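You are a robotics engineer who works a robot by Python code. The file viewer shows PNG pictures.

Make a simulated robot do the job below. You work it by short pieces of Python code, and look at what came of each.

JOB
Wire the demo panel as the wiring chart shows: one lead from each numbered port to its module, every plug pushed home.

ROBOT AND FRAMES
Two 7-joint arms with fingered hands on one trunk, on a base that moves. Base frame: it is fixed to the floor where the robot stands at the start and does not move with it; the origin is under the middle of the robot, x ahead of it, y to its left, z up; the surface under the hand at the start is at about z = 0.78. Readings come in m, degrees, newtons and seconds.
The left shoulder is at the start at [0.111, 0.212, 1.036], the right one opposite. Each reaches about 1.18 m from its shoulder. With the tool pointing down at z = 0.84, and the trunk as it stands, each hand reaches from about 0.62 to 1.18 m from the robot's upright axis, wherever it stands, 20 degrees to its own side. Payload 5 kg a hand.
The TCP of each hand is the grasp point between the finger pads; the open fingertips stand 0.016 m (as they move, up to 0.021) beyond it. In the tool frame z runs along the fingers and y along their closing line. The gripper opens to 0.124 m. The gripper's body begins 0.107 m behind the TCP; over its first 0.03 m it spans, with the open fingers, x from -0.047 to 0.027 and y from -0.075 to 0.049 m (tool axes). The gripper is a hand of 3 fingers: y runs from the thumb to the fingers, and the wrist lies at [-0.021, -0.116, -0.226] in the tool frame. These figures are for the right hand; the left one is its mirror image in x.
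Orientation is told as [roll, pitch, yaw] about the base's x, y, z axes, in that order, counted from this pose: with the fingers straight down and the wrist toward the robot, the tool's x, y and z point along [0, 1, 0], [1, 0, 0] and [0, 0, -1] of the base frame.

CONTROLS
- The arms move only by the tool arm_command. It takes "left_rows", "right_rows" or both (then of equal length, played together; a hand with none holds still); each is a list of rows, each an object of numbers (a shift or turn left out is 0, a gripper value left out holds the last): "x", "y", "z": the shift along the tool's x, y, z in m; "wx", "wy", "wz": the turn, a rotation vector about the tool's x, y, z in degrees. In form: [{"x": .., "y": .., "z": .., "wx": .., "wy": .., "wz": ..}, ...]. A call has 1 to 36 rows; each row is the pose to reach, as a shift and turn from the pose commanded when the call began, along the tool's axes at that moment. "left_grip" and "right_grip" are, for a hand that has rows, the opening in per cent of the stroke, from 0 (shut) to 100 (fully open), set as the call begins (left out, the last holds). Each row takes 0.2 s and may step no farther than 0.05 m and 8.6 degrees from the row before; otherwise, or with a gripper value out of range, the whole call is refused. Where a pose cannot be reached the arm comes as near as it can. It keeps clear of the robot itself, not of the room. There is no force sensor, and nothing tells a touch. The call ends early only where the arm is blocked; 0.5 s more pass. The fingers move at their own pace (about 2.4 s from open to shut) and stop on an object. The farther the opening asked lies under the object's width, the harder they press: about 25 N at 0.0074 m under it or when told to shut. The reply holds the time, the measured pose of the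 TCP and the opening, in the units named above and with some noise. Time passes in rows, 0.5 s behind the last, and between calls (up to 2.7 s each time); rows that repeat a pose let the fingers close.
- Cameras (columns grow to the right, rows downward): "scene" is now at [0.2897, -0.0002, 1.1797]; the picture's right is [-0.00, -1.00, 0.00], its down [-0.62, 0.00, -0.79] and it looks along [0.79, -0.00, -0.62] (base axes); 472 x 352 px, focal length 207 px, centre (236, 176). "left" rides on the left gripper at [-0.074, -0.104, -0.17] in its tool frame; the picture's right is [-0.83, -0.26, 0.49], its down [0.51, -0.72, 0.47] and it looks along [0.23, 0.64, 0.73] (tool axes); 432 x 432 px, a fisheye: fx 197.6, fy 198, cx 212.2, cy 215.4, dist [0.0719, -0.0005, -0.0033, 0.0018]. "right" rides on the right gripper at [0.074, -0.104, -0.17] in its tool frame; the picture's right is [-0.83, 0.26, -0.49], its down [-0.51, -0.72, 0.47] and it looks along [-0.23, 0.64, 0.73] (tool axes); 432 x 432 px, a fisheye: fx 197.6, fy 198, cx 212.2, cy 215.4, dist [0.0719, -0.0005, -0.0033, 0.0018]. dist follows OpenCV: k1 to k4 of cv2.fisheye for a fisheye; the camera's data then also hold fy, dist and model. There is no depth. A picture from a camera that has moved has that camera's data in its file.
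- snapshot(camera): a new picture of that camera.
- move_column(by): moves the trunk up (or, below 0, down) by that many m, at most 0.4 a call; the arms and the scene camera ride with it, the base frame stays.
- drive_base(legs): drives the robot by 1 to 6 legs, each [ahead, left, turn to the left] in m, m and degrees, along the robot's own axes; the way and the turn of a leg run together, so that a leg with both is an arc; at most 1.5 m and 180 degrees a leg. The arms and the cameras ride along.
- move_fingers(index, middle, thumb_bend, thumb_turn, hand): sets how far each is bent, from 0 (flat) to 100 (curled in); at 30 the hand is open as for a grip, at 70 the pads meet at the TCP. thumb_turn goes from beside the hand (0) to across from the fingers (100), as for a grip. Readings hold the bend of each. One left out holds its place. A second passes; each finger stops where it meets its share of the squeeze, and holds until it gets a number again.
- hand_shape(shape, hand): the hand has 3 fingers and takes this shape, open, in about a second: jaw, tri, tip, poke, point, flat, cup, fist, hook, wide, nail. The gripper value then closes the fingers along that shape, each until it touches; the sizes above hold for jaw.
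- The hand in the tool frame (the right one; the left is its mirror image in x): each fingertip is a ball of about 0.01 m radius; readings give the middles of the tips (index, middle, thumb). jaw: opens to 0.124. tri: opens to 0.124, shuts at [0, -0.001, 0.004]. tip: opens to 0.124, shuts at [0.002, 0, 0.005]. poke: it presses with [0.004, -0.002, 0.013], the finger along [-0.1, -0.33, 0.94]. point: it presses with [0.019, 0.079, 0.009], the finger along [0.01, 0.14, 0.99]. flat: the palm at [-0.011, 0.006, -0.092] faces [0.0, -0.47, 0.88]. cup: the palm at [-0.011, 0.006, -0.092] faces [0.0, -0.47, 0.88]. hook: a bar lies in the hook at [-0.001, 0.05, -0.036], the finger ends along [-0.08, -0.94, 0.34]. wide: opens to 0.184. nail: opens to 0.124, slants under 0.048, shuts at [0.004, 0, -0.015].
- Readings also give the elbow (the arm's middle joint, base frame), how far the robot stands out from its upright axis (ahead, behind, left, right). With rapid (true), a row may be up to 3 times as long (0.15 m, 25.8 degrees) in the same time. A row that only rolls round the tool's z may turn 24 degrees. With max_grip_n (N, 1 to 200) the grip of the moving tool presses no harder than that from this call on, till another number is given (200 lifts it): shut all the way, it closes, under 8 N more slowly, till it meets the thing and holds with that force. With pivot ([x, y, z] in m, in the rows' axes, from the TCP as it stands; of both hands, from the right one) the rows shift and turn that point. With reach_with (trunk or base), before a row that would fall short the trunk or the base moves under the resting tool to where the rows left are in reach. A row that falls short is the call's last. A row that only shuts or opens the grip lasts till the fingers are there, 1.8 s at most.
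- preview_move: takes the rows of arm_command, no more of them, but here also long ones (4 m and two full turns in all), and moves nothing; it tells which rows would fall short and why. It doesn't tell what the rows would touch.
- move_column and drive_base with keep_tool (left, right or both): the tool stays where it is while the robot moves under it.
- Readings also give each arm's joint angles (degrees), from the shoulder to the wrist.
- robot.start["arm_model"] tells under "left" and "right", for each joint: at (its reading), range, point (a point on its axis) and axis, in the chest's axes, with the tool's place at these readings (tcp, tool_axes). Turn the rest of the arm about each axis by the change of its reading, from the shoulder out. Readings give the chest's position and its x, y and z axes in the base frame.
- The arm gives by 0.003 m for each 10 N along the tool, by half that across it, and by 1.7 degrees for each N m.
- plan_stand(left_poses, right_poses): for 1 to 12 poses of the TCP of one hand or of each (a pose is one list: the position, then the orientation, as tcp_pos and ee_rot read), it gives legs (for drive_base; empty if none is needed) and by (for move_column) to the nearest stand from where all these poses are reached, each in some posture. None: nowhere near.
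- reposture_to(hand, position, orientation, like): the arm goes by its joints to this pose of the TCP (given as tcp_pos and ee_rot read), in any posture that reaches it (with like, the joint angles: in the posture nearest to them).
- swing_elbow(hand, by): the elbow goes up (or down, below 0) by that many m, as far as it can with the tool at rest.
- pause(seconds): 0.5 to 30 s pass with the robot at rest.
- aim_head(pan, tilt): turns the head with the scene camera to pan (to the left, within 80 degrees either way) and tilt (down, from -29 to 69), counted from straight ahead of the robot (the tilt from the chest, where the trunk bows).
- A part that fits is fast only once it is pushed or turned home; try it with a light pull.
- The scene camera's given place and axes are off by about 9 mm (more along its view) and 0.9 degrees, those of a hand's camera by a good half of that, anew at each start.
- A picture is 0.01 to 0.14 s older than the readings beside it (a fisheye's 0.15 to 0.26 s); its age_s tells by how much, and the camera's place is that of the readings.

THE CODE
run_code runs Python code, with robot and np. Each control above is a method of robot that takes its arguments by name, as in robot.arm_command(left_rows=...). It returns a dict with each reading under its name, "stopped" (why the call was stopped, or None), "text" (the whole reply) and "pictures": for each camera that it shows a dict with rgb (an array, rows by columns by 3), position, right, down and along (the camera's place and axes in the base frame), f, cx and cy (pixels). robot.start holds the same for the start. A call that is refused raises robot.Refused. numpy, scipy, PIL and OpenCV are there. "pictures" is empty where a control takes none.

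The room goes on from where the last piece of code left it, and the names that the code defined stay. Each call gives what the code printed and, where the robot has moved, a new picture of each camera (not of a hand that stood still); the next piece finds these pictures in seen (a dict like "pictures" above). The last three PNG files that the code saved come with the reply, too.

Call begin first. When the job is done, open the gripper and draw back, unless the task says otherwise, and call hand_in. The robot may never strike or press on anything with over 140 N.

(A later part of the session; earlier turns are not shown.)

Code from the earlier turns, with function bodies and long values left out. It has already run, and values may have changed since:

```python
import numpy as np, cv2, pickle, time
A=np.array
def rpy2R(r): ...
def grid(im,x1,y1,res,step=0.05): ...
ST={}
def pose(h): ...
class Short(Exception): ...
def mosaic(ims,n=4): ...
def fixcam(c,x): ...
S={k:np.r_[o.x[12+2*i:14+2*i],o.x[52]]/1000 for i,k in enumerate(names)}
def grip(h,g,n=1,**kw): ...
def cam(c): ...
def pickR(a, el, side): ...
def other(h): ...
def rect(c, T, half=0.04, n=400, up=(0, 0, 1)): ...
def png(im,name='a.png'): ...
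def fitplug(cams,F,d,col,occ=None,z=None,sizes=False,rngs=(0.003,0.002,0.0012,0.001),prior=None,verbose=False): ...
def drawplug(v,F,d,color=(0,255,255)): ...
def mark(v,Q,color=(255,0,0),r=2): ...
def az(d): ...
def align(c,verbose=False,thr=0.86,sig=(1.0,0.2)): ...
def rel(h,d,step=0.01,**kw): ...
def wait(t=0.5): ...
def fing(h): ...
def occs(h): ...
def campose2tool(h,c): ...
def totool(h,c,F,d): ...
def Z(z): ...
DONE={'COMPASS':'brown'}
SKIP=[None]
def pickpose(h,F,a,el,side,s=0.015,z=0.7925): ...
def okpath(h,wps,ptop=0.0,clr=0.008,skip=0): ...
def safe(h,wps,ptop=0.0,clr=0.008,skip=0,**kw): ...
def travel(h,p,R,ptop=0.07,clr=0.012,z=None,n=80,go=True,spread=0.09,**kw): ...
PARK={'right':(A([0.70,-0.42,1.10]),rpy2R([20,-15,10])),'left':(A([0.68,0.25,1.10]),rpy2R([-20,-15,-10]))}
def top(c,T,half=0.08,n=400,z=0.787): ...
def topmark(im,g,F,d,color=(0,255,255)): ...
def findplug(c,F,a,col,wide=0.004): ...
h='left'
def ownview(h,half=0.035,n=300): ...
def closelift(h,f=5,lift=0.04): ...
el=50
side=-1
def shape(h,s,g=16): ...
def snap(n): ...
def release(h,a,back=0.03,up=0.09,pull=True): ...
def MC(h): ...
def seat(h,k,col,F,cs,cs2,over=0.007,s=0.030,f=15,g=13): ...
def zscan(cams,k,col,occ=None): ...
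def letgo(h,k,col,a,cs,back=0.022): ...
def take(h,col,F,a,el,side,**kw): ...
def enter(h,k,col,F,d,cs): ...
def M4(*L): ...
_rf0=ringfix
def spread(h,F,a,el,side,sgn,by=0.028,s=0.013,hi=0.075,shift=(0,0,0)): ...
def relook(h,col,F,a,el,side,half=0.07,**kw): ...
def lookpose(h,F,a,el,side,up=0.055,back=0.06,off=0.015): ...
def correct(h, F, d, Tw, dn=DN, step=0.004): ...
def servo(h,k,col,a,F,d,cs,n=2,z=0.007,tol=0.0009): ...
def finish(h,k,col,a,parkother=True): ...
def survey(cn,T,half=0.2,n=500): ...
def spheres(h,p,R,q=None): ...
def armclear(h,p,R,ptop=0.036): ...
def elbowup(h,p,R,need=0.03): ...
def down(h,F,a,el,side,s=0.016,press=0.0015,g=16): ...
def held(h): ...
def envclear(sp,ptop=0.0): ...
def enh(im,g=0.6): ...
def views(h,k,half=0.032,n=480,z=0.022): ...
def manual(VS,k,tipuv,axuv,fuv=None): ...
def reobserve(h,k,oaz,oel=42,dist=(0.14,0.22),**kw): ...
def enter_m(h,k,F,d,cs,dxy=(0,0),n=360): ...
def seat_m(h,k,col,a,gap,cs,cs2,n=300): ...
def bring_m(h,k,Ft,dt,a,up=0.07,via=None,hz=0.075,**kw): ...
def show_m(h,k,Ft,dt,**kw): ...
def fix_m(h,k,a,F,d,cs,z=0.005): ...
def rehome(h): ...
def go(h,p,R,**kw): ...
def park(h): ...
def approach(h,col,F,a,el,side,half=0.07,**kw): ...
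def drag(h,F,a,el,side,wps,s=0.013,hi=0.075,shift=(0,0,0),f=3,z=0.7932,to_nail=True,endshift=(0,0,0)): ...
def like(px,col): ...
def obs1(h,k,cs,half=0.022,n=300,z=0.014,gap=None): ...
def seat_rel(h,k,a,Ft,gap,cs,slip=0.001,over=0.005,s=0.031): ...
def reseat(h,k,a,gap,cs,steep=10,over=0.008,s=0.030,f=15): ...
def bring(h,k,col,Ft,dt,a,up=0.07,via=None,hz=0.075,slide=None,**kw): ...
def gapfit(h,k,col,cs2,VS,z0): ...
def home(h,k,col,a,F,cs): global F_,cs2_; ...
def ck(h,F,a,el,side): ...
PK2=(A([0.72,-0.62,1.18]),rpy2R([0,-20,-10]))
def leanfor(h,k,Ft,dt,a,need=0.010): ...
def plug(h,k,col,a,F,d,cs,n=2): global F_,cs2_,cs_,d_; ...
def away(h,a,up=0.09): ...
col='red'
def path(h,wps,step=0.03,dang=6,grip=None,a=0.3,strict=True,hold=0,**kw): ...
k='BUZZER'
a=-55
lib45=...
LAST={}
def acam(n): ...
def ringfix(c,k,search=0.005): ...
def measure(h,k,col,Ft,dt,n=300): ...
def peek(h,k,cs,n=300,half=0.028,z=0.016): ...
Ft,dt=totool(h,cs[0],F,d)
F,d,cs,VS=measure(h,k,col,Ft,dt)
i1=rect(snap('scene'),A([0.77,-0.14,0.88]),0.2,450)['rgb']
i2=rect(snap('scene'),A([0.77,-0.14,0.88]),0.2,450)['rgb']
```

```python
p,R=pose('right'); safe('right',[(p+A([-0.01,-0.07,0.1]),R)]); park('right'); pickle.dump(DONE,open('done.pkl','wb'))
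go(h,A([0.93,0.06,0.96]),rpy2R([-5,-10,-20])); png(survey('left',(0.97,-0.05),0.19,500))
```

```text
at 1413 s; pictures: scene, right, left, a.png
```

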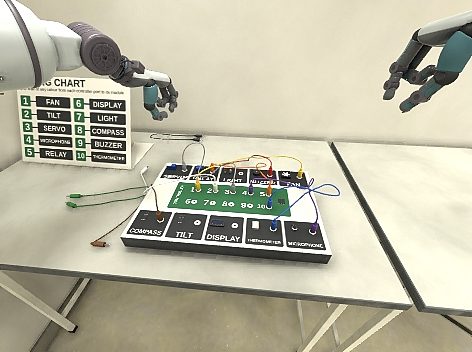

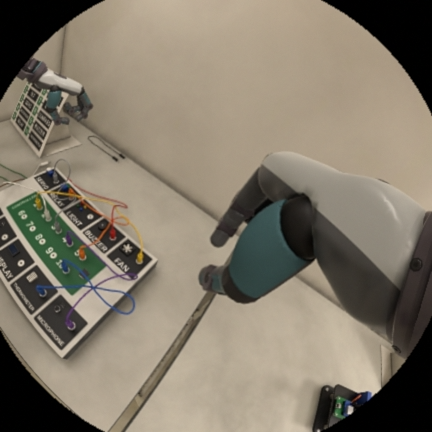

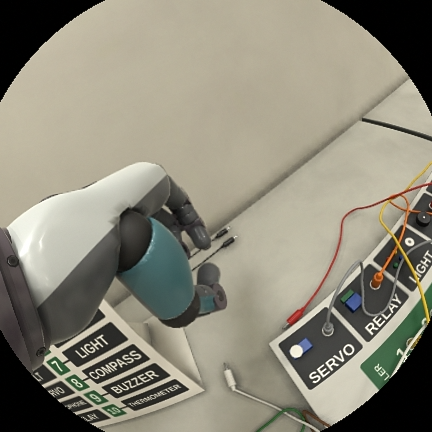

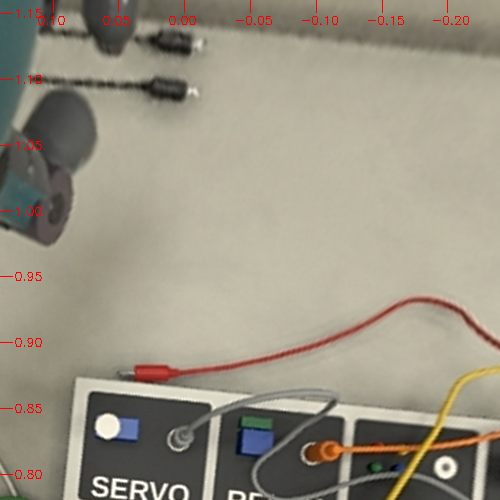

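```python
R=pickR(103,90,1); travel(h,A([0.91,-0.07,0.93]),R)
ims=drag(h,(0.896,-0.075),103,90,1,[((0.95,-0.07),120),((1.035,-0.07),150)],s=0,hi=0.12,f=3,z=0.7918,to_nail=False,shift=(0.03,0,0),endshift=(-0.03,0,0))
travel(h,A([0.96,-0.07,0.91]),pickR(170,105,-1),ptop=0.04); M4(ims,[survey('left',(0.97,-0.05),0.12,300)])
```

```text
drag grip [-0.1  1.5  0.9] w 0.1 I [-3.9  8.3  5.9] T [ 0.5 -9.3  4.5] [0.7908 0.7922]
drag end [-1.1  0.3  1.2] w 0.1 I [-4.8  7.   4.2] T [ 0.5 -8.8  4.3]
at 1441 s; pictures: scene, left, a.png
```

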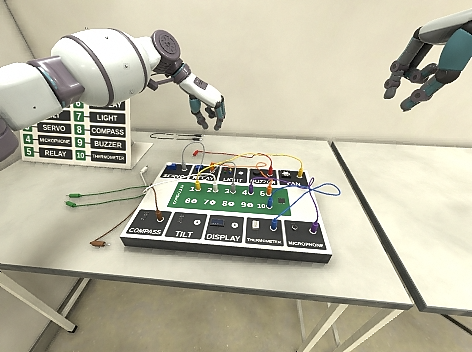

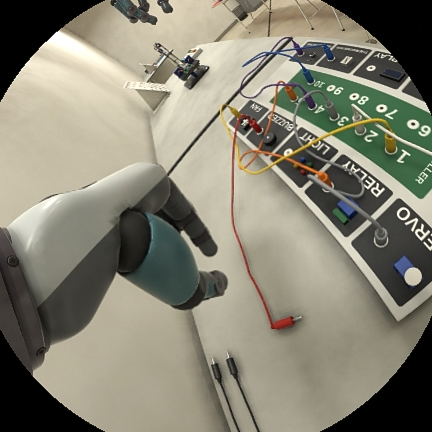

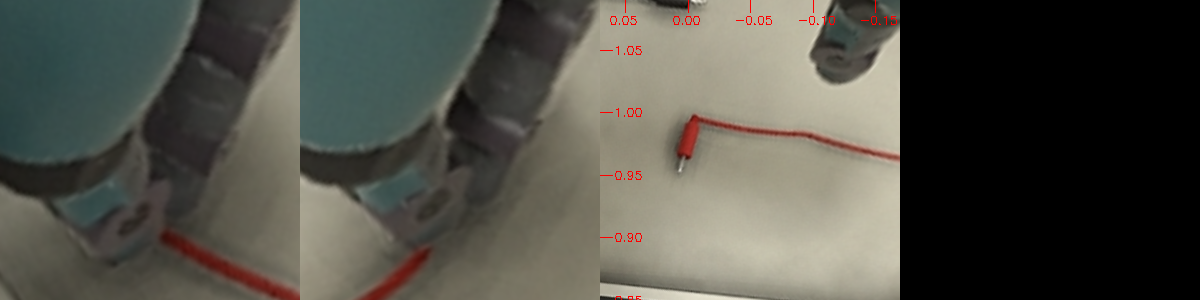

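```python
lib46=r'''
def relay(h,col,F,a,el,side,wps,s=0.013,lift=0.06):
    """nail pinch, carry through (F,a) waypoints in the air, set down at the last"""
    down(h,F,a,el,side,s=s); v0=ownview(h)['rgb']
    if not closelift(h,lift=lift): png(mosaic([v0,ownview(h)['rgb']],2)); raise Short('no plug in the pinch')
    W=[]
    for w in wps:
        p,R=pickpose(h,np.r_[w[0],0.787],w[1],w[3] if len(w)>3 else el,side,s); W.append((p+Z(w[2] if len(w)>2 else lift),R))
    safe(h,W,step=0.015,clr=0.002); print('carried',held(h)); elbowup(h,p,R)
    path(h,[(p+Z(0.012),R)],step=0.01); path(h,[(p+Z(0.001),R)],step=0.004,hold=1); grip(h,17,max_grip_n=200); v1=ownview(h)['rgb']
    rel(h,Z(0.02),step=0.007); rel(h,Z(0.06),step=0.02); return [v0,v1]
'''
open('lib46.py','w').write(lib46); exec(lib46)
c=cam(snap(h)); F,d,info=findplug(c,(0.965,0.003),170,col); a=az(d)%360; print(F,a,info); assert info[0][0]>34
shape(h,'nail',16); p,R=pickpose(h,F,a,102,-1); safe(h,[(p+Z(0.08),R)]); print(okpath(h,[(p+Z(0.012),R)],clr=-0.001))
ims=relay(h,col,F,a,102,-1,[((0.97,-0.12),200,0.08),((0.965,-0.32),250,0.06)])
travel(h,A([0.985,-0.28,0.90]),pickR(-108,60,-1),ptop=0.04)
F,a,im,info=relook(h,col,(0.965,-0.32),-110,el,side); M4(ims,[im])
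```

```text
[0.966 0.003 0.787] 164.06249585477983 [(44, 44, 0.2)]
(True, {'ik': 0.0, 'arm': 0.494, 'jm': 34.092, 'table': 0.012, 'wall': 0.106, 'panel': 0.092, 'chart': 0.021, 'posts': 0.112, 'toy': 0.734, 'q': array([122.,  22., -85.,  38., 123., -79., -98.])})
elbow 1.067 -> 1.109 (clear was 0.020) None
elbow 1.109 -> 1.136 (clear was 0.023) None
elbow 1.136 -> 1.141 (clear was 0.025) None
down [0.2 0.2 1. ] w 20.5 I [ -4.5  20.2 -15.2] T [ -3.2 -20.4 -15.6] [0.7914 0.7921] elbow z 1.0649
shut [0.2 0.3 1. ] w 6.1 I [ -6.1  11.1 -15.7] T [ -3.8 -14.6 -16.7] [0.7916 0.7931]
lift w 6.0 I [ -6.6  11.6 -13.6] T [ -3.8 -14.6 -16.7]
carried True
red [ 0.9627 -0.3162  0.787 ] -126.6 [(41, 41, 0.24)]
at 1471 s; pictures: scene, left, a.png
```

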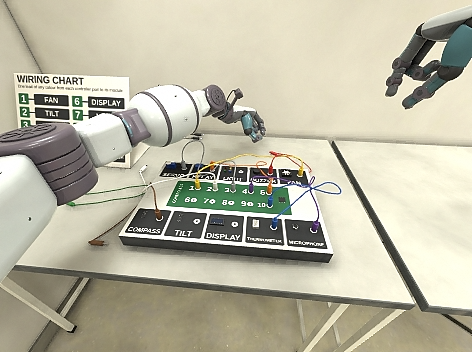

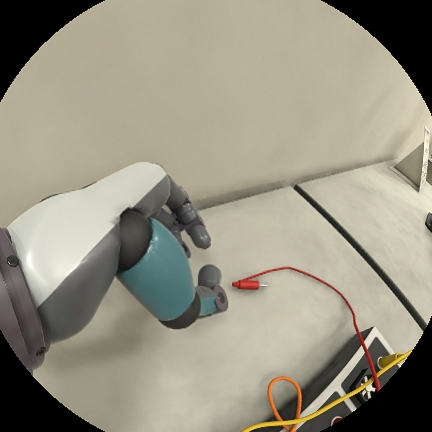

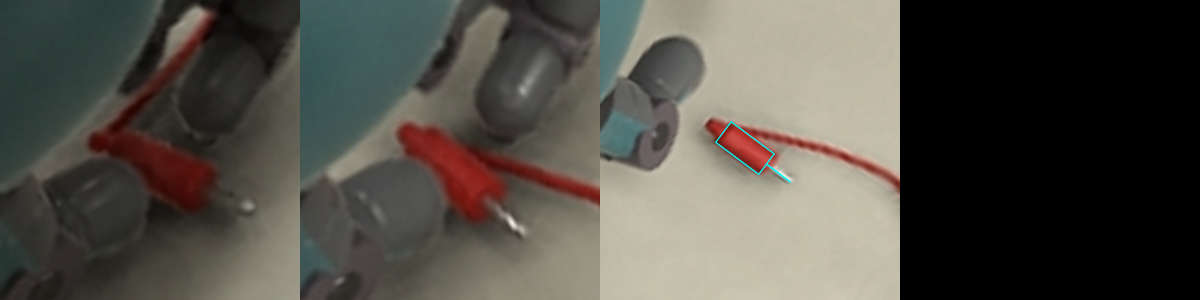

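```python
ck(h,F[:2],a,50,-1)
Ft,dt,ims=take(h,col,F,a,el,side,g=13)
rel(h,Z(0.12),step=0.015); wait(0.5); print(fing(h))
p,R=pose(h); M4(ims,[ownview(h,0.05),rect(snap('scene'),p,0.1,300)])
```

```text
[ 0.9627 -0.3162] -126.62250778243305 50 -1 [(29, 28, 'posts', [115, 7, -79, 38, 120, -54, -9]), (28, 20, 'posts', [112, 6, -68, 38, 108, -58, -7])]
elbow 1.011 -> 1.057 (clear was 0.018) None
elbow 1.057 -> 1.096 (clear was 0.027) None
down [-1.4  0.1  0.3] w 14.8 I [ -4.7  18.1 -13.5] T [ -3.  -19.  -16.1] [0.7909 0.7918] elbow z 1.0042
shut [-0.6 -1.  -0.2] w 1.4 I [ -7.4   8.3 -11.1] T [ -3.  -19.  -16.1] [0.7903 0.7913]
lift w 1.2 I [ -6.8   8.8 -12.9] T [ -3.2 -17.2 -16.1]
inhand [-11.9  -4.2  -0.9] [-0.767 -0.1    0.634] ang 50.7 s 13.9 [(22, 22, 0.23)]
w 1.2 I [ -6.8   8.8 -12.9] T [ -3.2 -17.2 -16.1]
at 1484 s; pictures: scene, left, a.png
```

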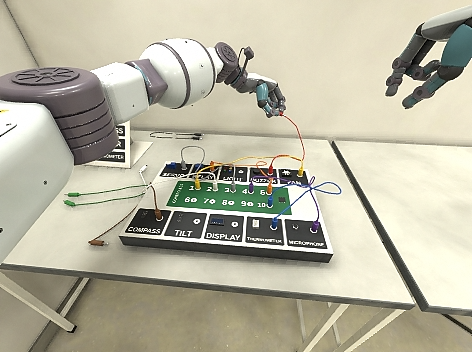

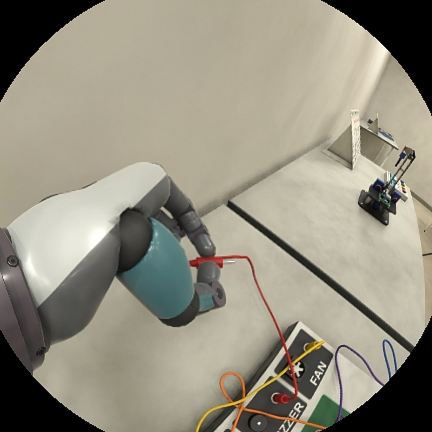

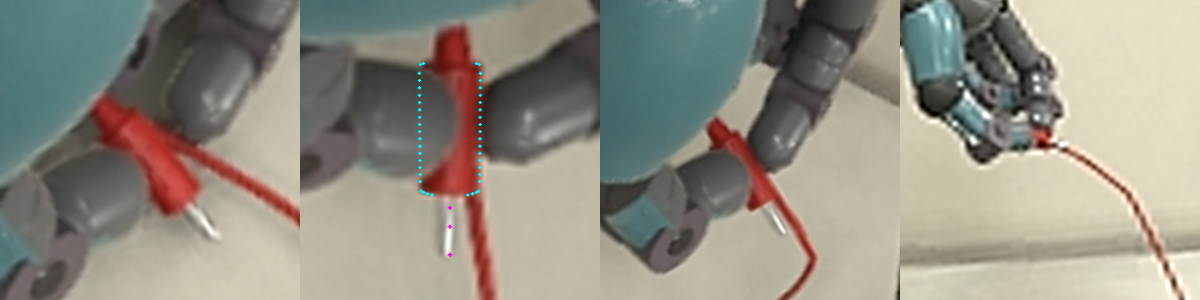

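```python
W=[]
for Fw,a_,hh in [((0.97,-0.38),-110,0.28),((0.995,-0.50),-80,0.2),((0.99,-0.487),-80,0.06)]:
    p,R=pickpose(h,np.r_[Fw,0.787],a_,el,side,0.014); W.append((p+Z(hh),R))
travel('right',*PK2)
safe(h,W[:2],step=0.015); wait(0.5); i0=ownview(h,0.06)['rgb']; print(fing(h))
safe(h,W[2:],step=0.015); elbowup(h,p,R); wait(0.5); i1=ownview(h,0.06)['rgb']; png(mosaic([i0,i1],2))
```

```text
w 1.2 I [ -6.8   8.8 -12.9] T [ -1.9 -17.2 -15.9]
elbow 1.037 -> 1.075 (clear was 0.028) None
at 1495 s; pictures: scene, right, left, a.png
```

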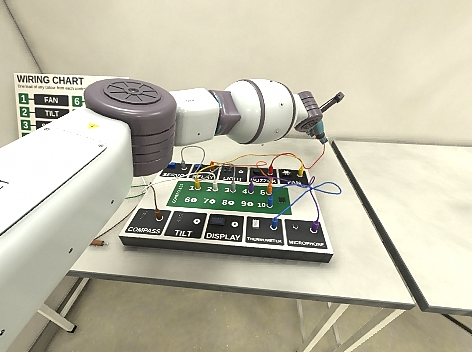

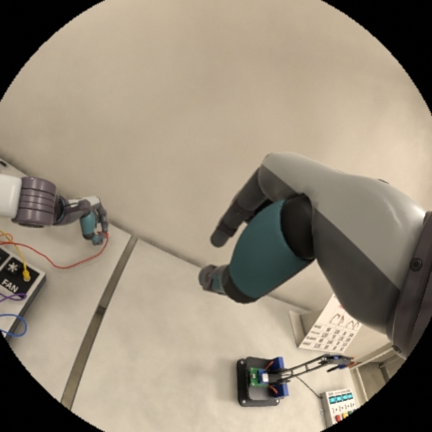

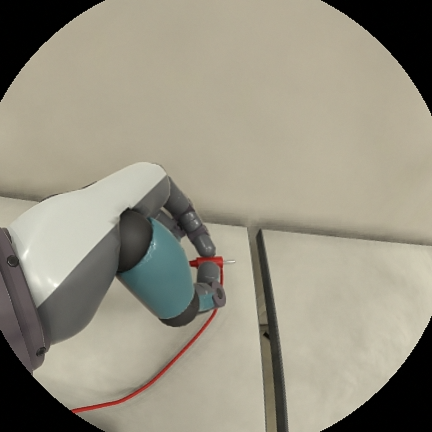

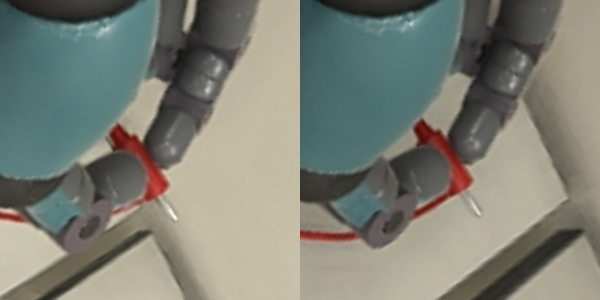

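```python
path(h,[(p+Z(0.012),R)],step=0.01); path(h,[(p+Z(0.004),R)],step=0.004,hold=1); grip(h,20,max_grip_n=200); wait(0.5)
rel(h,Z(0.02),step=0.007); rel(h,Z(0.04),step=0.02); grip(h,16)
F,a,im,info=relook(h,col,(0.99,-0.487),-80,el,side,half=0.09,off=-0.005); png(im)
```

```text
red [ 0.9853 -0.4879  0.787 ] -111.6 [(33, 33, 0.33)]
at 1504 s; pictures: scene, left, a.png
```

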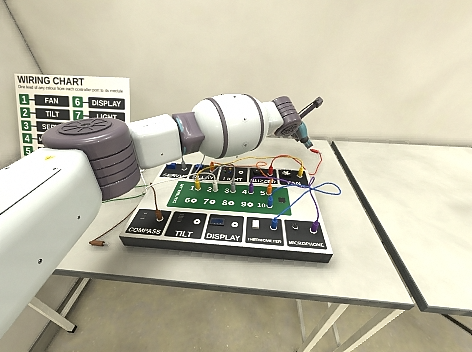

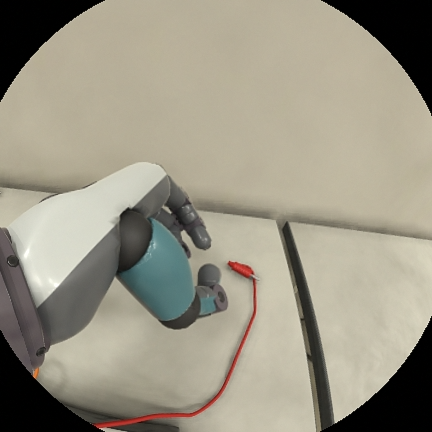

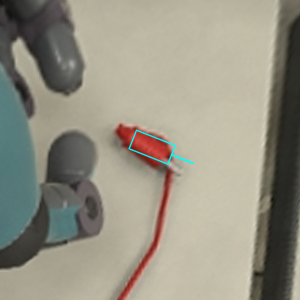

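```python
import glob
import re
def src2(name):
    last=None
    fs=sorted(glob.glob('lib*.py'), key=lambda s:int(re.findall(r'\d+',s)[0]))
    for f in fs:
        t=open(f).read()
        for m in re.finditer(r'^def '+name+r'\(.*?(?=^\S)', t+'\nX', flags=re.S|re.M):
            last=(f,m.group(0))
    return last
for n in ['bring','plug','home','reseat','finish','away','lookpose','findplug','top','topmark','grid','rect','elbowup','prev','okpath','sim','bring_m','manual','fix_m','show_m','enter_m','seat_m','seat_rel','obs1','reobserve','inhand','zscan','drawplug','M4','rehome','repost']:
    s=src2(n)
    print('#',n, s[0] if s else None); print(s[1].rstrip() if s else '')
```

```text
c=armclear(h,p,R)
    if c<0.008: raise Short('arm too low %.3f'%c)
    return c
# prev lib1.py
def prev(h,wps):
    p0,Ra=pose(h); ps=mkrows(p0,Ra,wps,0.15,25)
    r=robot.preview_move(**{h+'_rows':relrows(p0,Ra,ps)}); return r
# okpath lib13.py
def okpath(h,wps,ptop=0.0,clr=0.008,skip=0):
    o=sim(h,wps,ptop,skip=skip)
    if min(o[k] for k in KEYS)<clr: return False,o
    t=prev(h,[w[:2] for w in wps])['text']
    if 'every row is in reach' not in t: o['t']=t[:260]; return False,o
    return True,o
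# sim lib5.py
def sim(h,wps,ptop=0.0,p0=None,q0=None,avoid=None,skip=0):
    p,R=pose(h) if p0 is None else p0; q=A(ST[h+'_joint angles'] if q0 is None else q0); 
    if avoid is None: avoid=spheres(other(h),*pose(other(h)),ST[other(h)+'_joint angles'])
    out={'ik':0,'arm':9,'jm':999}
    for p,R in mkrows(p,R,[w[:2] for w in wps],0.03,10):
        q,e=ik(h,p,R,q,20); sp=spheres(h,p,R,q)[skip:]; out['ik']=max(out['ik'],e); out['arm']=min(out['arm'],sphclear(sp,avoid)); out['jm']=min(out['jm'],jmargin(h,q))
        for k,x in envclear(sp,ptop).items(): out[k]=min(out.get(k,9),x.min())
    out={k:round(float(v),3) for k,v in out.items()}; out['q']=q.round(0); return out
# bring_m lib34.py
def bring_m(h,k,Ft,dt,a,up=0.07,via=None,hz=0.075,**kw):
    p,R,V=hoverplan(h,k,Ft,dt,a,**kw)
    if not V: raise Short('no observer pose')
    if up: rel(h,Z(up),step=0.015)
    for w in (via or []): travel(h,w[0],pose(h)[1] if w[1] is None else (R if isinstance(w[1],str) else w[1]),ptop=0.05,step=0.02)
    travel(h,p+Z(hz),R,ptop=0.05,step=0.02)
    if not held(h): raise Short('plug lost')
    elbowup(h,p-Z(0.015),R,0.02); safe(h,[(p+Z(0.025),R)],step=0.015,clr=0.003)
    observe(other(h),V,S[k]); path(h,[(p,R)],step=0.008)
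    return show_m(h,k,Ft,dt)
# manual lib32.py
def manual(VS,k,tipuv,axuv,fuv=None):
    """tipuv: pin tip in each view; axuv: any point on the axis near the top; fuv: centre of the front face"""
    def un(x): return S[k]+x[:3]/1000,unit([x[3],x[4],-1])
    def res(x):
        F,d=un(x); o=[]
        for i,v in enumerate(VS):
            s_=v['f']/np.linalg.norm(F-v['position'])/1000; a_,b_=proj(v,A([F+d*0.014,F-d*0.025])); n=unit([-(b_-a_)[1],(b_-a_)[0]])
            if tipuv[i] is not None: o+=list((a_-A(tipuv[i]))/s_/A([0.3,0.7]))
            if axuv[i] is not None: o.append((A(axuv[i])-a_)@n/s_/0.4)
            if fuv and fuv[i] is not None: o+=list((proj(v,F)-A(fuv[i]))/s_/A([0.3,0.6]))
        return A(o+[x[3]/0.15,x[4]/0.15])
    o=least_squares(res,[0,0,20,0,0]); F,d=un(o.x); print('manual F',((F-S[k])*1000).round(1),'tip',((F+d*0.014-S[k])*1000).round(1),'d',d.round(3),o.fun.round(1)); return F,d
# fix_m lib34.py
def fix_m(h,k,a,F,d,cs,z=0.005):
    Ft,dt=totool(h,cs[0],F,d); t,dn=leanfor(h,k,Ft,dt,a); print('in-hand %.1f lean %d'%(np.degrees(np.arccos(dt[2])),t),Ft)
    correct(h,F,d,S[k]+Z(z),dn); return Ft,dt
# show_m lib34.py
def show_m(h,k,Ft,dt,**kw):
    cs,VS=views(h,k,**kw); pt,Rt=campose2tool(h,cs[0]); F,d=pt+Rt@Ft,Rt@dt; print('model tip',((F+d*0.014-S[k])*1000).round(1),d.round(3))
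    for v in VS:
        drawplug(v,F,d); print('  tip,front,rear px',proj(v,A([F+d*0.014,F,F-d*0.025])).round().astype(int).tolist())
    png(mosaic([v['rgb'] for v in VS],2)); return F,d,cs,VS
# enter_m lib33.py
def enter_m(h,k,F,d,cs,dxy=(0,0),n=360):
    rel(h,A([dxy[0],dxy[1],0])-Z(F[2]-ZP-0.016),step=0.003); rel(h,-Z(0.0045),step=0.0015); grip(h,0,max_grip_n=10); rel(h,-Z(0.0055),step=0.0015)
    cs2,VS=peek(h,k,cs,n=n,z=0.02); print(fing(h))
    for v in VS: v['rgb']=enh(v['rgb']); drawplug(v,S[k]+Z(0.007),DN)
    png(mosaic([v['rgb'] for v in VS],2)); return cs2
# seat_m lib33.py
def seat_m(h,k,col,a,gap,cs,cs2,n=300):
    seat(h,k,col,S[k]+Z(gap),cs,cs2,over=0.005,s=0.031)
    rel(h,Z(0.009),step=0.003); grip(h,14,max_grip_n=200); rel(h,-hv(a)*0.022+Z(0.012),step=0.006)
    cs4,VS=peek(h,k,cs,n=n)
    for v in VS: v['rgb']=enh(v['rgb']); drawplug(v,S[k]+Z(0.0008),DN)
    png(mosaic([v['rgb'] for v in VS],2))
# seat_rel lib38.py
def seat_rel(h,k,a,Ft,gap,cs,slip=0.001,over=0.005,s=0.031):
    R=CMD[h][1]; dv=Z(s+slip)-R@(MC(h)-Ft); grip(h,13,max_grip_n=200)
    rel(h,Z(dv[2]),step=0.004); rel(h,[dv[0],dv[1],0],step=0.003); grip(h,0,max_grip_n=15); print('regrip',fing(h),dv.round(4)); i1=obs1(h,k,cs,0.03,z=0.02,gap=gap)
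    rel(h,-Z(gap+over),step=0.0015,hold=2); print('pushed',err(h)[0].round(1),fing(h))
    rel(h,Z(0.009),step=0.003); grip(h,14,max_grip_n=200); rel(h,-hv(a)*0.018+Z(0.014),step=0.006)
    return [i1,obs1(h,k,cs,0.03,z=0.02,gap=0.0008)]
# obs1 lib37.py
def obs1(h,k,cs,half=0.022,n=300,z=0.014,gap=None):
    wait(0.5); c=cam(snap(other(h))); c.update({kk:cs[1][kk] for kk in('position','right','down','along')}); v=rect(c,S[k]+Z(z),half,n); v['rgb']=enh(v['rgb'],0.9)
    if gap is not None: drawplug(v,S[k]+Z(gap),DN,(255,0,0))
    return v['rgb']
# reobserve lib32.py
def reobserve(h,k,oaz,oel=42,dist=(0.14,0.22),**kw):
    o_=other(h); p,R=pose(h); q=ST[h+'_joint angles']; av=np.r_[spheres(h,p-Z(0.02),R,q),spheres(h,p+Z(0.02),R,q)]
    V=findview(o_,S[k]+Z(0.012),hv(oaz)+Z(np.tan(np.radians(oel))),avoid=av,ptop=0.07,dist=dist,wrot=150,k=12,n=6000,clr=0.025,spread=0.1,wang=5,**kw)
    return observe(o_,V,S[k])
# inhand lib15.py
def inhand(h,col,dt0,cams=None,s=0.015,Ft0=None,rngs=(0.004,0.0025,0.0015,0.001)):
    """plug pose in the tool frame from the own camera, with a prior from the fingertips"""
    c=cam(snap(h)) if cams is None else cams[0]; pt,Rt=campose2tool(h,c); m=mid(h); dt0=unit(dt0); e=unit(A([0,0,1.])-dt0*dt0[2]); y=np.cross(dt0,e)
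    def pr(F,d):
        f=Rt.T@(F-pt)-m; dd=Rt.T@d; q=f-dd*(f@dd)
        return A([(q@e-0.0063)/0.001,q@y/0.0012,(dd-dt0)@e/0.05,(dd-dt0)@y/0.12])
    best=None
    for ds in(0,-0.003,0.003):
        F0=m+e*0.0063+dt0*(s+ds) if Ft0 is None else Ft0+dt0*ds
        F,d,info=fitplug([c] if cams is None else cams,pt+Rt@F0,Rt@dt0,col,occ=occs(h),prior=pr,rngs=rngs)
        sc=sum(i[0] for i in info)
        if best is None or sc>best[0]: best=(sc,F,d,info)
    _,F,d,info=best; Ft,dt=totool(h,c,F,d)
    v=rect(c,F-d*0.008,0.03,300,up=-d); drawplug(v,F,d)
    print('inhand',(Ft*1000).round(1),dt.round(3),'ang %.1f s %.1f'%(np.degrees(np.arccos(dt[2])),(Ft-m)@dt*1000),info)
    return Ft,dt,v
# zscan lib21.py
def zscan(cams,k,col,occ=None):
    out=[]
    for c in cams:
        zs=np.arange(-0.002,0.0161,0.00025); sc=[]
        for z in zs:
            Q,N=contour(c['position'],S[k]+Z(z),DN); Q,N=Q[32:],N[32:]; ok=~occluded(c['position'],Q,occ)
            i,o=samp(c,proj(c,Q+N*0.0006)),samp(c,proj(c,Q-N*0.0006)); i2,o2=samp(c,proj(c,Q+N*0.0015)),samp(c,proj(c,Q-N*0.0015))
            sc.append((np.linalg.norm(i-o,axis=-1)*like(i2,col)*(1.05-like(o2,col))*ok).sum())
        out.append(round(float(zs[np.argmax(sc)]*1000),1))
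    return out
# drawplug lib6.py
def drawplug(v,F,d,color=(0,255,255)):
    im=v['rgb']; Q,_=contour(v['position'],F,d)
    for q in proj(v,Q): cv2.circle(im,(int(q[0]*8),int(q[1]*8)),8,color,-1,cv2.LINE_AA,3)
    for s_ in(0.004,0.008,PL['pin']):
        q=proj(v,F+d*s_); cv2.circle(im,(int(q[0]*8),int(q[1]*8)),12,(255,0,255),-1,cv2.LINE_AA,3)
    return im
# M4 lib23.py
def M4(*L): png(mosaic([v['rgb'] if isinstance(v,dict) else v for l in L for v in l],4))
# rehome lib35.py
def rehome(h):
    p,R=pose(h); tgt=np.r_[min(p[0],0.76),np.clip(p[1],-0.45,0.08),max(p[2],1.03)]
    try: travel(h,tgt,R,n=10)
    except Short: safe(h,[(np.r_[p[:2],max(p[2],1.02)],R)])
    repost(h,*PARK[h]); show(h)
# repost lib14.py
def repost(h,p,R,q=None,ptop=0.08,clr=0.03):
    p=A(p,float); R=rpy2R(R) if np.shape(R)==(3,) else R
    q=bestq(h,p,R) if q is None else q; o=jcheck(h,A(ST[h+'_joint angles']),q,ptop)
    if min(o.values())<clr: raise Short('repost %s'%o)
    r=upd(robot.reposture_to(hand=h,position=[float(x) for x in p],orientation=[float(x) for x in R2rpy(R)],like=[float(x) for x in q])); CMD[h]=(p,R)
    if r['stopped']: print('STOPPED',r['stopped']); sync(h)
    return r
at 1504 s; pictures: none, as the robot has not moved
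```

```python
import dis
print(pose('left'), pose('right'), ST['left_shape'], fing('left'))
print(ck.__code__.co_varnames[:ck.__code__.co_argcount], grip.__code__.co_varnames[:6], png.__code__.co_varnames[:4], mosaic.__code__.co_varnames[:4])
im=survey('left',(0.97,-0.46),0.12,600); png(im)
```

```text
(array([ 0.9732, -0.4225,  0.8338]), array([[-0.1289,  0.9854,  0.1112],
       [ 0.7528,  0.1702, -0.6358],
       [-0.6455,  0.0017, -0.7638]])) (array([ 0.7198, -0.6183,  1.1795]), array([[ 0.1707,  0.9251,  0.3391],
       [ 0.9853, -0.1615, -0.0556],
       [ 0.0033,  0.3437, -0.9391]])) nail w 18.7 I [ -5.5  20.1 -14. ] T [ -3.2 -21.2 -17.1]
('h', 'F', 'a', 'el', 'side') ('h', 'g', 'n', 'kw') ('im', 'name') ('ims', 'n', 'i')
at 1504 s; pictures: scene, a.png
```

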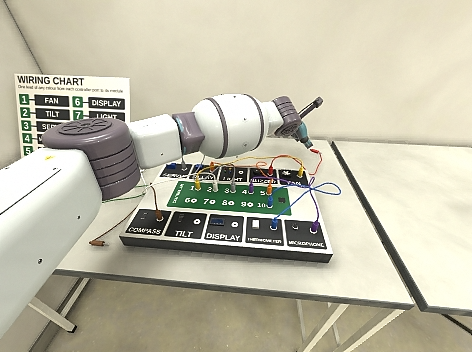

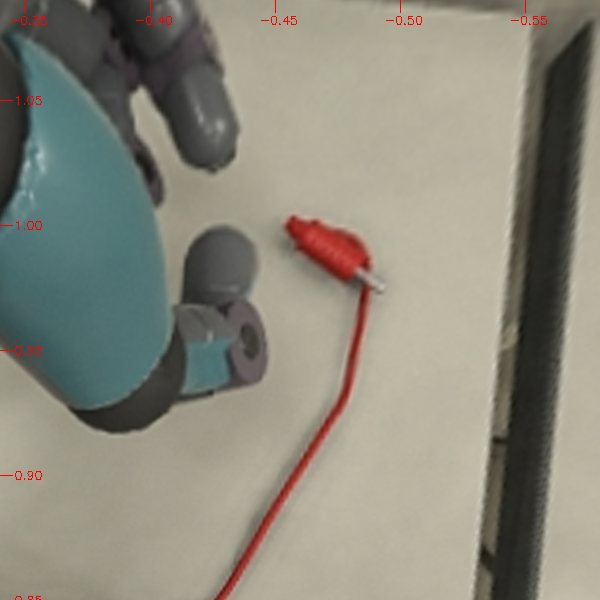

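```python
h='left'; el=50; side=-1; col='red'; k='9'
c=cam(snap(h)); ca=align(c); print(ca['al'])
im,g=top(c,(0.985,-0.47),0.06,480)
F,d,info=findplug(c,(0.981,-0.481),-125,col); print(F,az(d),info); topmark(im,g,F,d); 
png(grid(im,*g))
for F2,a2 in [((0.981,-0.481),-125),((0.96,-0.455),-135),((0.925,-0.43),-130),((0.925,-0.43),-150)]:
    print(F2,a2,ck(h,F2,a2,el,side))
```

```text
(0, None, array([0., 0., 0., 0., 0., 0.]))
[ 0.982 -0.482  0.787] -126.5951199449387 [(33, 33, 0.25)]
(0.981, -0.481) -125 50 -1 []
(0.981, -0.481) -125 None
(0.96, -0.455) -135 50 -1 []
(0.96, -0.455) -135 None
(0.925, -0.43) -130 50 -1 [(20, 32, 'posts', [114, -3, -75, 34, 113, -54, -6]), (19, 23, 'posts', [111, -4, -66, 34, 103, -57, -5])]
(0.925, -0.43) -130 None
(0.925, -0.43) -150 50 -1 []
(0.925, -0.43) -150 None
at 1504 s; pictures: a.png
```

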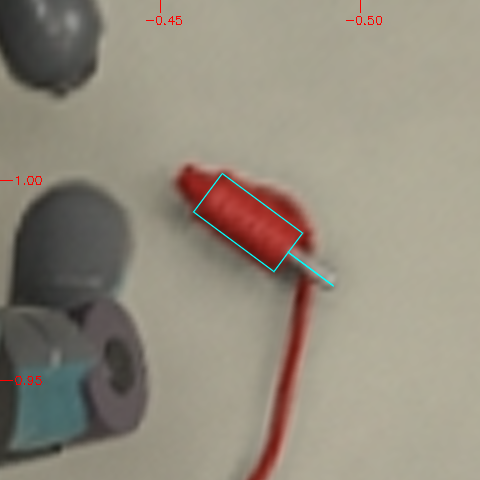

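```python
for F2,a2 in [((0.982,-0.482),-126),((0.96,-0.455),-135),((0.925,-0.43),-130)]:
    for e2 in (75,90): ck('right',F2,a2,e2,-1)
print(PARK, ST['right_shape'])
rel('left',Z(0.1),step=0.02); park('left'); print(pose('left')[0])
```

```text
(0.982, -0.482) -126 75 -1 [(25, 31, 'wall', [116, 31, -77, 65, 39, -90, 62]), (26, 31, 'wall', [118, 32, -81, 65, 42, -88, 64])]
(0.982, -0.482) -126 90 -1 [(34, 34, 'wall', [113, 38, -74, 72, 43, -80, 70]), (35, 34, 'wall', [114, 38, -75, 72, 43, -80, 71])]
(0.96, -0.455) -135 75 -1 [(17, 57, 'wall', [115, 29, -77, 66, 38, -98, 71]), (18, 57, 'wall', [117, 30, -81, 66, 42, -96, 73])]
(0.96, -0.455) -135 90 -1 [(26, 62, 'wall', [113, 36, -74, 75, 40, -88, 81]), (26, 62, 'wall', [113, 36, -75, 75, 41, -88, 81])]
(0.925, -0.43) -130 75 -1 [(15, 70, 'panel', [114, 33, -77, 76, 39, -99, 73]), (16, 70, 'panel', [117, 33, -81, 76, 42, -98, 74])]
(0.925, -0.43) -130 90 -1 [(25, 65, 'panel', [112, 39, -75, 84, 41, -89, 82]), (25, 65, 'panel', [112, 39, -75, 84, 41, -89, 82])]
{'right': (array([ 0.7 , -0.48,  1.09]), array([[-0.2007,  0.9698,  0.1383],
       [ 0.9646,  0.171 ,  0.2007],
       [ 0.171 ,  0.1736, -0.9698]])), 'left': (array([0.68, 0.1 , 1.1 ]), array([[ 0.2504,  0.9513,  0.1801],
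       [ 0.91  , -0.1677, -0.3791],
       [-0.3304,  0.2588, -0.9077]]))} tip
[0.6796 0.1004 1.0991]
at 1511 s; pictures: scene, left
```

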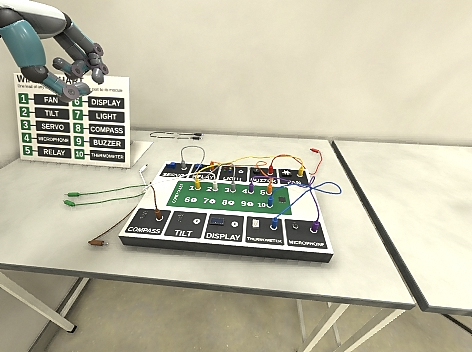

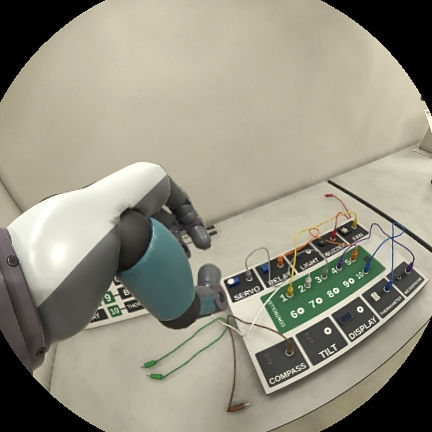

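```python
grip('right',15,max_grip_n=200)
F,a,im,info=approach('right','red',(0.982,-0.482,0.787),-126,88,-1,back=0.0,up=0.05,off=0.02)
png(mosaic([im,survey('right',(0.93,-0.43),0.13,300)],2))
```

```text
red [ 0.9837 -0.4834  0.787 ] -125.0 [(33, 33, 0.34)]
at 1521 s; pictures: scene, right, a.png
```

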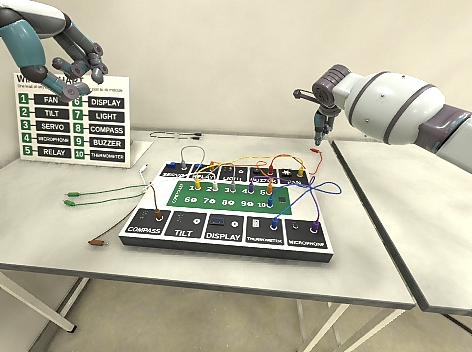

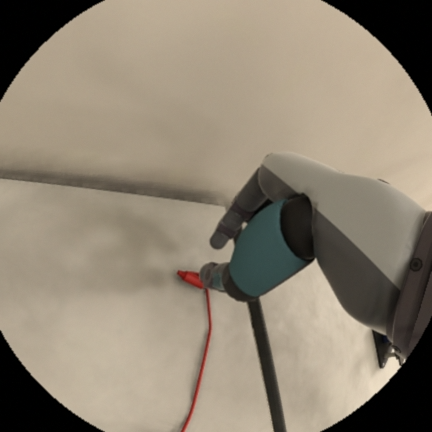

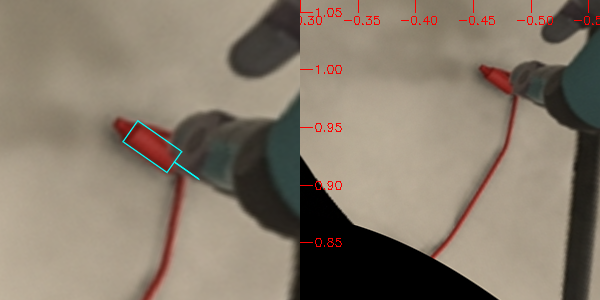

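```python
ims=drag('right',(0.983,-0.483),-126,88,-1,[((0.965,-0.458),-135),((0.925,-0.432),-130)],s=0.013,f=3,z=0.7955,to_nail=False,endshift=(0.015,-0.02,0))
png(mosaic(ims+[survey('right',(0.95,-0.44),0.1,300)],3))
```

```text
drag grip [ 0.2 -0.2  0.7] w 3.2 I [4.  8.5 4.3] T [  0.2 -11.8   2.5] [0.7958 0.7977]
drag end [ 1.5 -0.6  2.3] w 0.8 I [3.4 7.2 4.9] T [ -0.1 -11.1   3.6]
at 1532 s; pictures: scene, right, a.png
```

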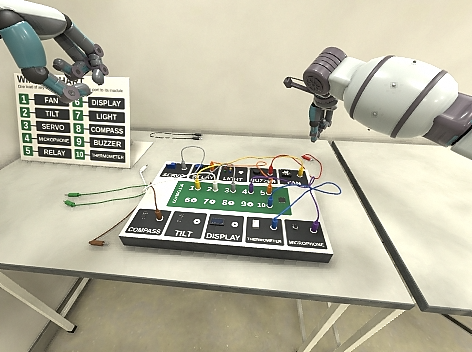

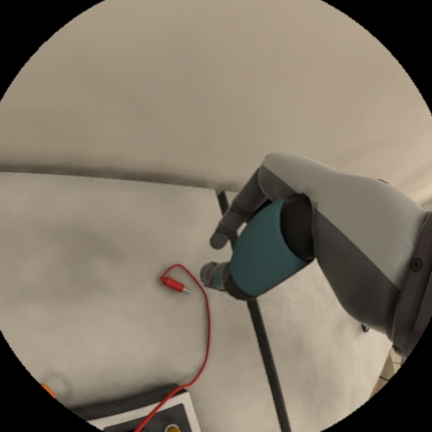

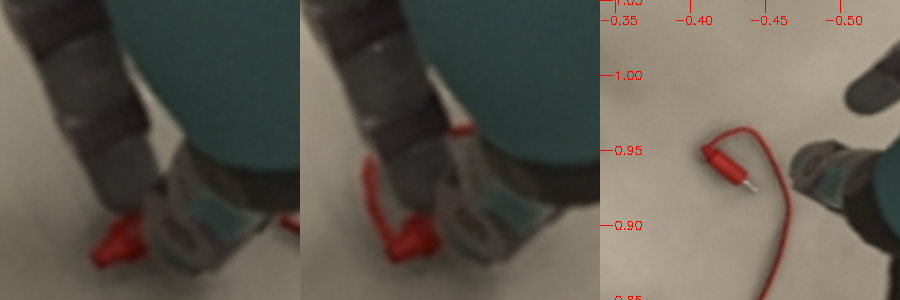

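```python
c=cam(snap('right')); F,d,info=findplug(c,(0.933,-0.433),-130,'red'); a=az(d); print(F,a,info)
for F2,a2 in [((0.895,-0.42),-125),((0.895,-0.42),-135)]: ck('left',F2,a2,50,-1); ck('right',F2,a2,88,-1)
```

```text
[ 0.931  -0.4337  0.787 ] -129.31262620678913 [(44, 44, 0.24)]
(0.895, -0.42) -125 50 -1 [(29, 23, 'posts', [114, 7, -81, 54, 108, -44, 11]), (29, 27, 'posts', [115, 7, -84, 54, 111, -43, 11])]
(0.895, -0.42) -125 88 -1 [(26, 33, 'panel', [115, 42, -80, 91, 44, -89, 81]), (25, 33, 'panel', [112, 42, -76, 91, 42, -90, 80])]
(0.895, -0.42) -135 50 -1 [(23, 26, 'posts', [114, 1, -78, 42, 116, -55, -7]), (23, 23, 'posts', [113, 1, -76, 42, 115, -56, -6])]
(0.895, -0.42) -135 88 -1 [(20, 39, 'panel', [115, 40, -80, 88, 44, -95, 89]), (18, 39, 'panel', [112, 39, -75, 88, 41, -96, 87])]
at 1532 s; pictures: none, as the robot has not moved
```

```python
ims=drag('right',F,a,88,-1,[((0.895,-0.421),-132)],s=0.013,f=3,z=0.7945,to_nail=False,endshift=(0.025,-0.02,0))
png(mosaic(ims+[survey('right',(0.92,-0.43),0.1,300)],3))
```

```text
drag grip [-0.1 -0.5  3. ] w 0.1 I [3.8 5.2 5.3] T [  0.2 -15.1   4.4] [0.7961 0.7972]
drag end [-0.1 -0.2  2.6] w 0.1 I [3.8 5.2 5.3] T [  0.2 -12.8   3.9]
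at 1543 s; pictures: scene, right, a.png
```

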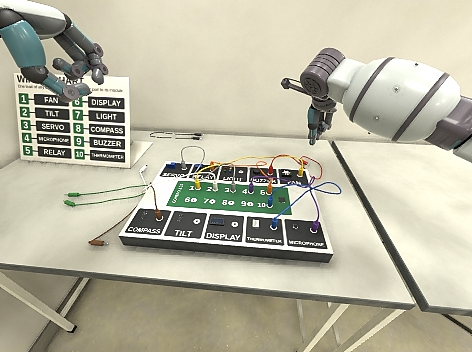

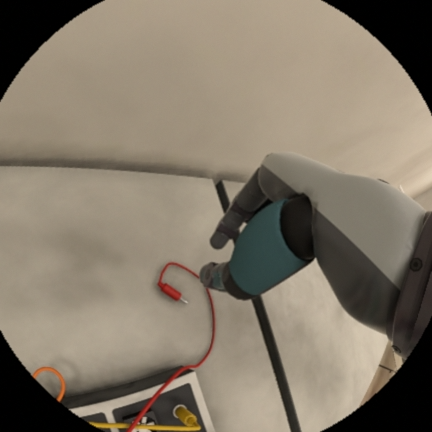

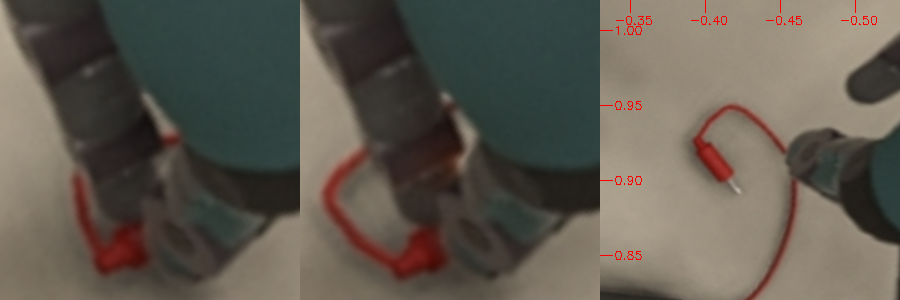

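```python
c=cam(snap('right')); F,d,info=findplug(c,(0.901,-0.415),-143,'red'); a=az(d); print(F,a,info)
rel('right',Z(0.1),step=0.02); go('right',*PK2)
h='left'
for a2,e2 in [(a,50),(-135,50),(a,55)]: ck(h,F[:2],a2,e2,-1)
```

```text
[ 0.9023 -0.414   0.787 ] -140.88231243387563 [(44, 44, 0.23)]
[ 0.9023 -0.414 ] -140.88231243387563 50 -1 [(18, 38, 'posts', [116, -4, -76, 29, 121, -64, -18]), (17, 32, 'posts', [113, -5, -66, 29, 110, -66, -17])]
[ 0.9023 -0.414 ] -135 50 -1 [(23, 25, 'posts', [115, 1, -78, 40, 117, -56, -8]), (23, 22, 'posts', [114, 1, -76, 41, 115, -56, -7])]
[ 0.9023 -0.414 ] -140.88231243387563 55 -1 [(20, 41, 'posts', [116, -3, -79, 34, 117, -60, -15]), (19, 27, 'posts', [113, -3, -68, 34, 106, -64, -14])]
at 1548 s; pictures: scene, right
```

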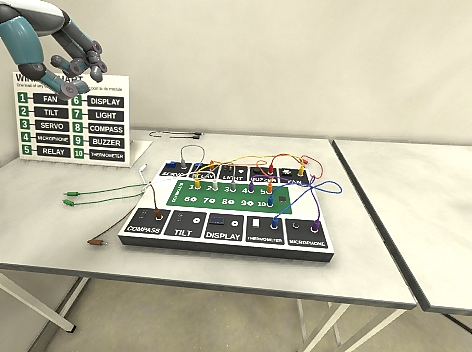

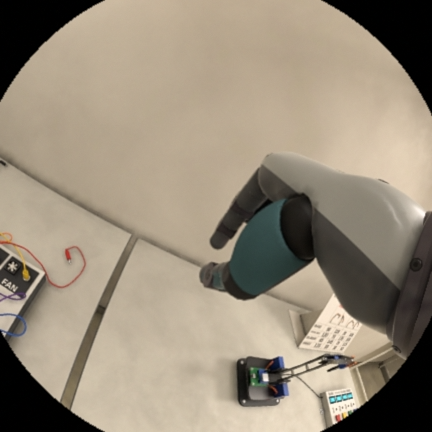

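```python
F,a,im,info=approach(h,col,F,-138,50,-1,back=0.02,up=0.055,off=0.015)
png(im)
```

```text
red [ 0.8997 -0.4142  0.787 ] -142.1 [(22, 22, 0.16)]
at 1556 s; pictures: scene, left, a.png
```

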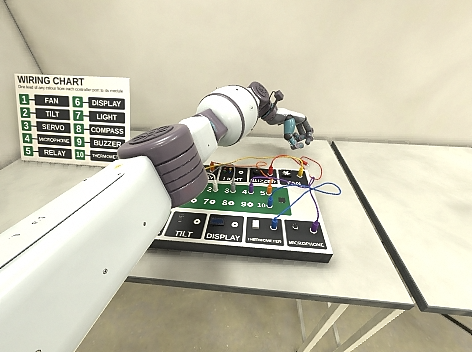

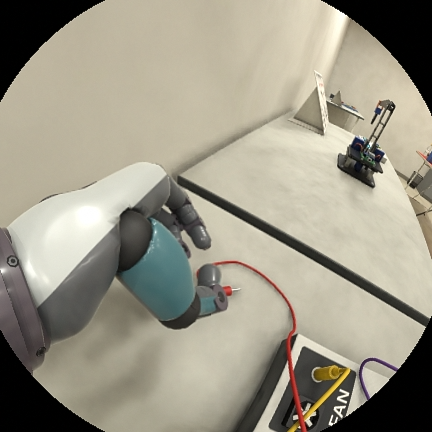

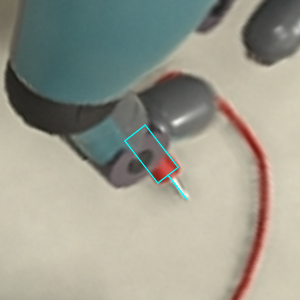

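```python
F,a,im,info=relook(h,col,F,-136,50,-1,back=0.055,up=0.055,off=0.015)
png(im)
```

```text
Traceback (most recent call last):
  File "code150", line 1, in <module>
    F,a,im,info=relook(h,col,F,-136,50,-1,back=0.055,up=0.055,off=0.015)
                ~~~~~~^^^^^^^^^^^^^^^^^^^^^^^^^^^^^^^^^^^^^^^^^^^^^^^^^^
Short: {'ik': 0.003, 'arm': 0.394, 'jm': 10.3, 'table': 0.055, 'wall': 0.049, 'panel': 0.093, 'chart': 0.222, 'posts': 0.085, 'toy': 0.368, 'q': array([120., -10., -73.,  12., 121., -68., -22.]), 't': 'left hand would fall short: row 1 (row 1: the arm is stretched; short by 0.012 m and 1.0 degrees; the last pose is in reach with the trunk moved by -0.05 m; with reach_with the robot looks for a place from which the rows are in reach)\nleft fingertips at the la'}
at 1556 s; pictures: scene
```

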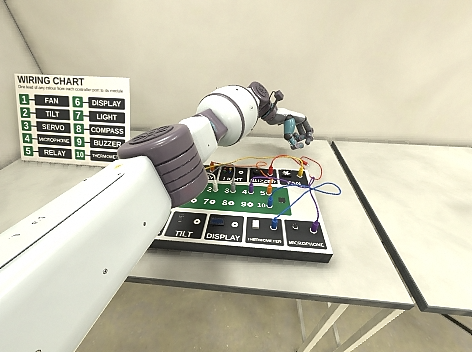

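```python
p,R=lookpose(h,F,-122,50,-1,back=0.05,up=0.05,off=0.015); safe(h,[(p,R)],step=0.02,clr=0.002); wait(0.7); c=cam(snap(h))
im,g=top(c,F[:2],0.06,360); F,d,info=findplug(c,F,-141,col); a=az(d); print(F,a,info); topmark(im,g,F,d); png(im)
```

```text
[ 0.9004 -0.4138  0.787 ] -141.02095516023638 [(44, 44, 0.16)]
at 1557 s; pictures: scene, left, a.png
```

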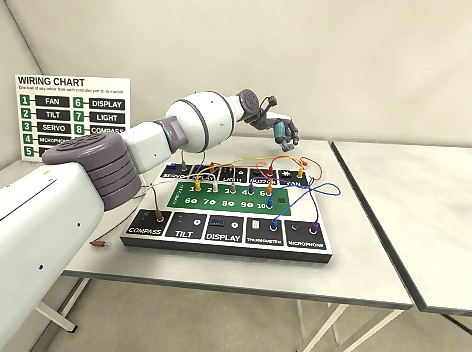

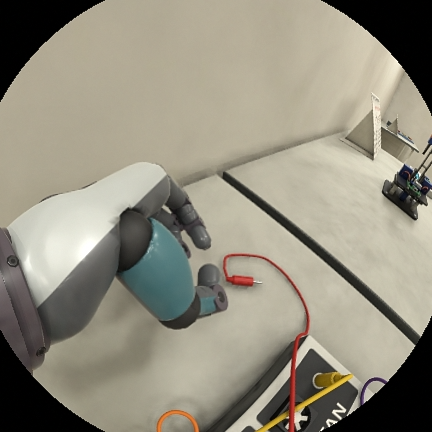

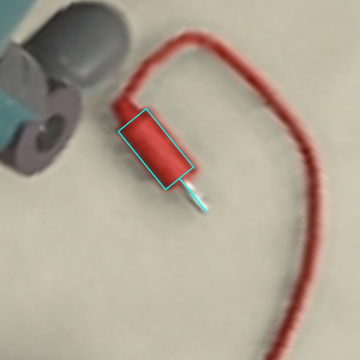

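```python
Ft,dt,ims=take(h,col,F,a,50,-1); png(mosaic(ims,2))
```

```text
elbow 1.000 -> 1.032 (clear was 0.020) None
elbow 1.032 -> 1.075 (clear was 0.024) None
down [-0.5  0.9 -0.1] w 18.7 I [ -5.5  20.1 -14. ] T [ -3.2 -21.2 -17.1] [0.7914 0.7923] elbow z 0.9992
shut [-0.6  0.8  0.3] w 4.8 I [ -5.9  10.7 -14.3] T [ -3.3 -15.  -17. ] [0.7923 0.7926]
lift w 4.3 I [ -5.9  10.7 -14.3] T [ -3.3 -15.  -17. ]
inhand [-11.3  -2.7  -2. ] [-0.751 -0.108  0.651] ang 49.4 s 14.0 [(19, 19, 0.25)]
at 1567 s; pictures: scene, left, a.png
```

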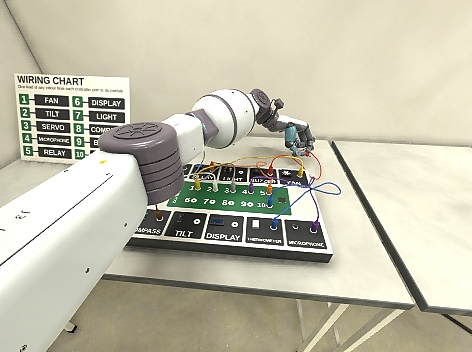

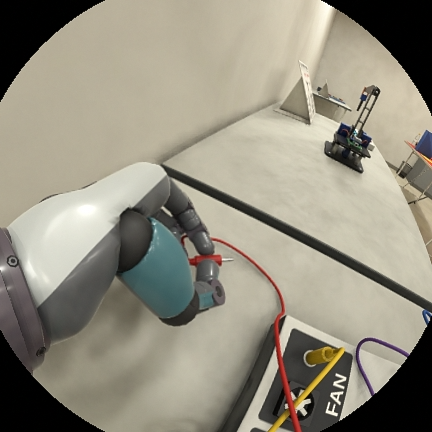

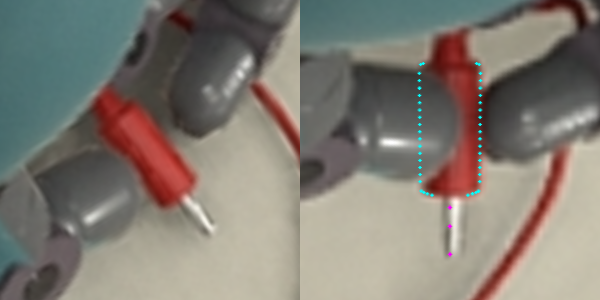

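```python
a=-52
Ft,dt,F,d,cs,VS=bring(h,k,col,Ft,dt,a,up=0.15,via=[((0.80,-0.30,1.02),None)],hz=0.09,oaz=-88,oel=47)
M4(VS)
```

```text
home clearance {'table': 39, 'wall': 413, 'panel': -2, 'chart': 231, 'posts': -5, 'toy': 574} q [ 142.   45. -119.  115.   -8.   24.   28.]
observer az -90 el 48 d 0.215
F [ 0.6  0.1 23.2] tip [1.2 0.4 9.2] d [ 0.04  0.02 -1.  ] [19, 28] [(45, 0.96), (37, 0.96)]
at 1590 s; pictures: scene, right, left, a.png
```

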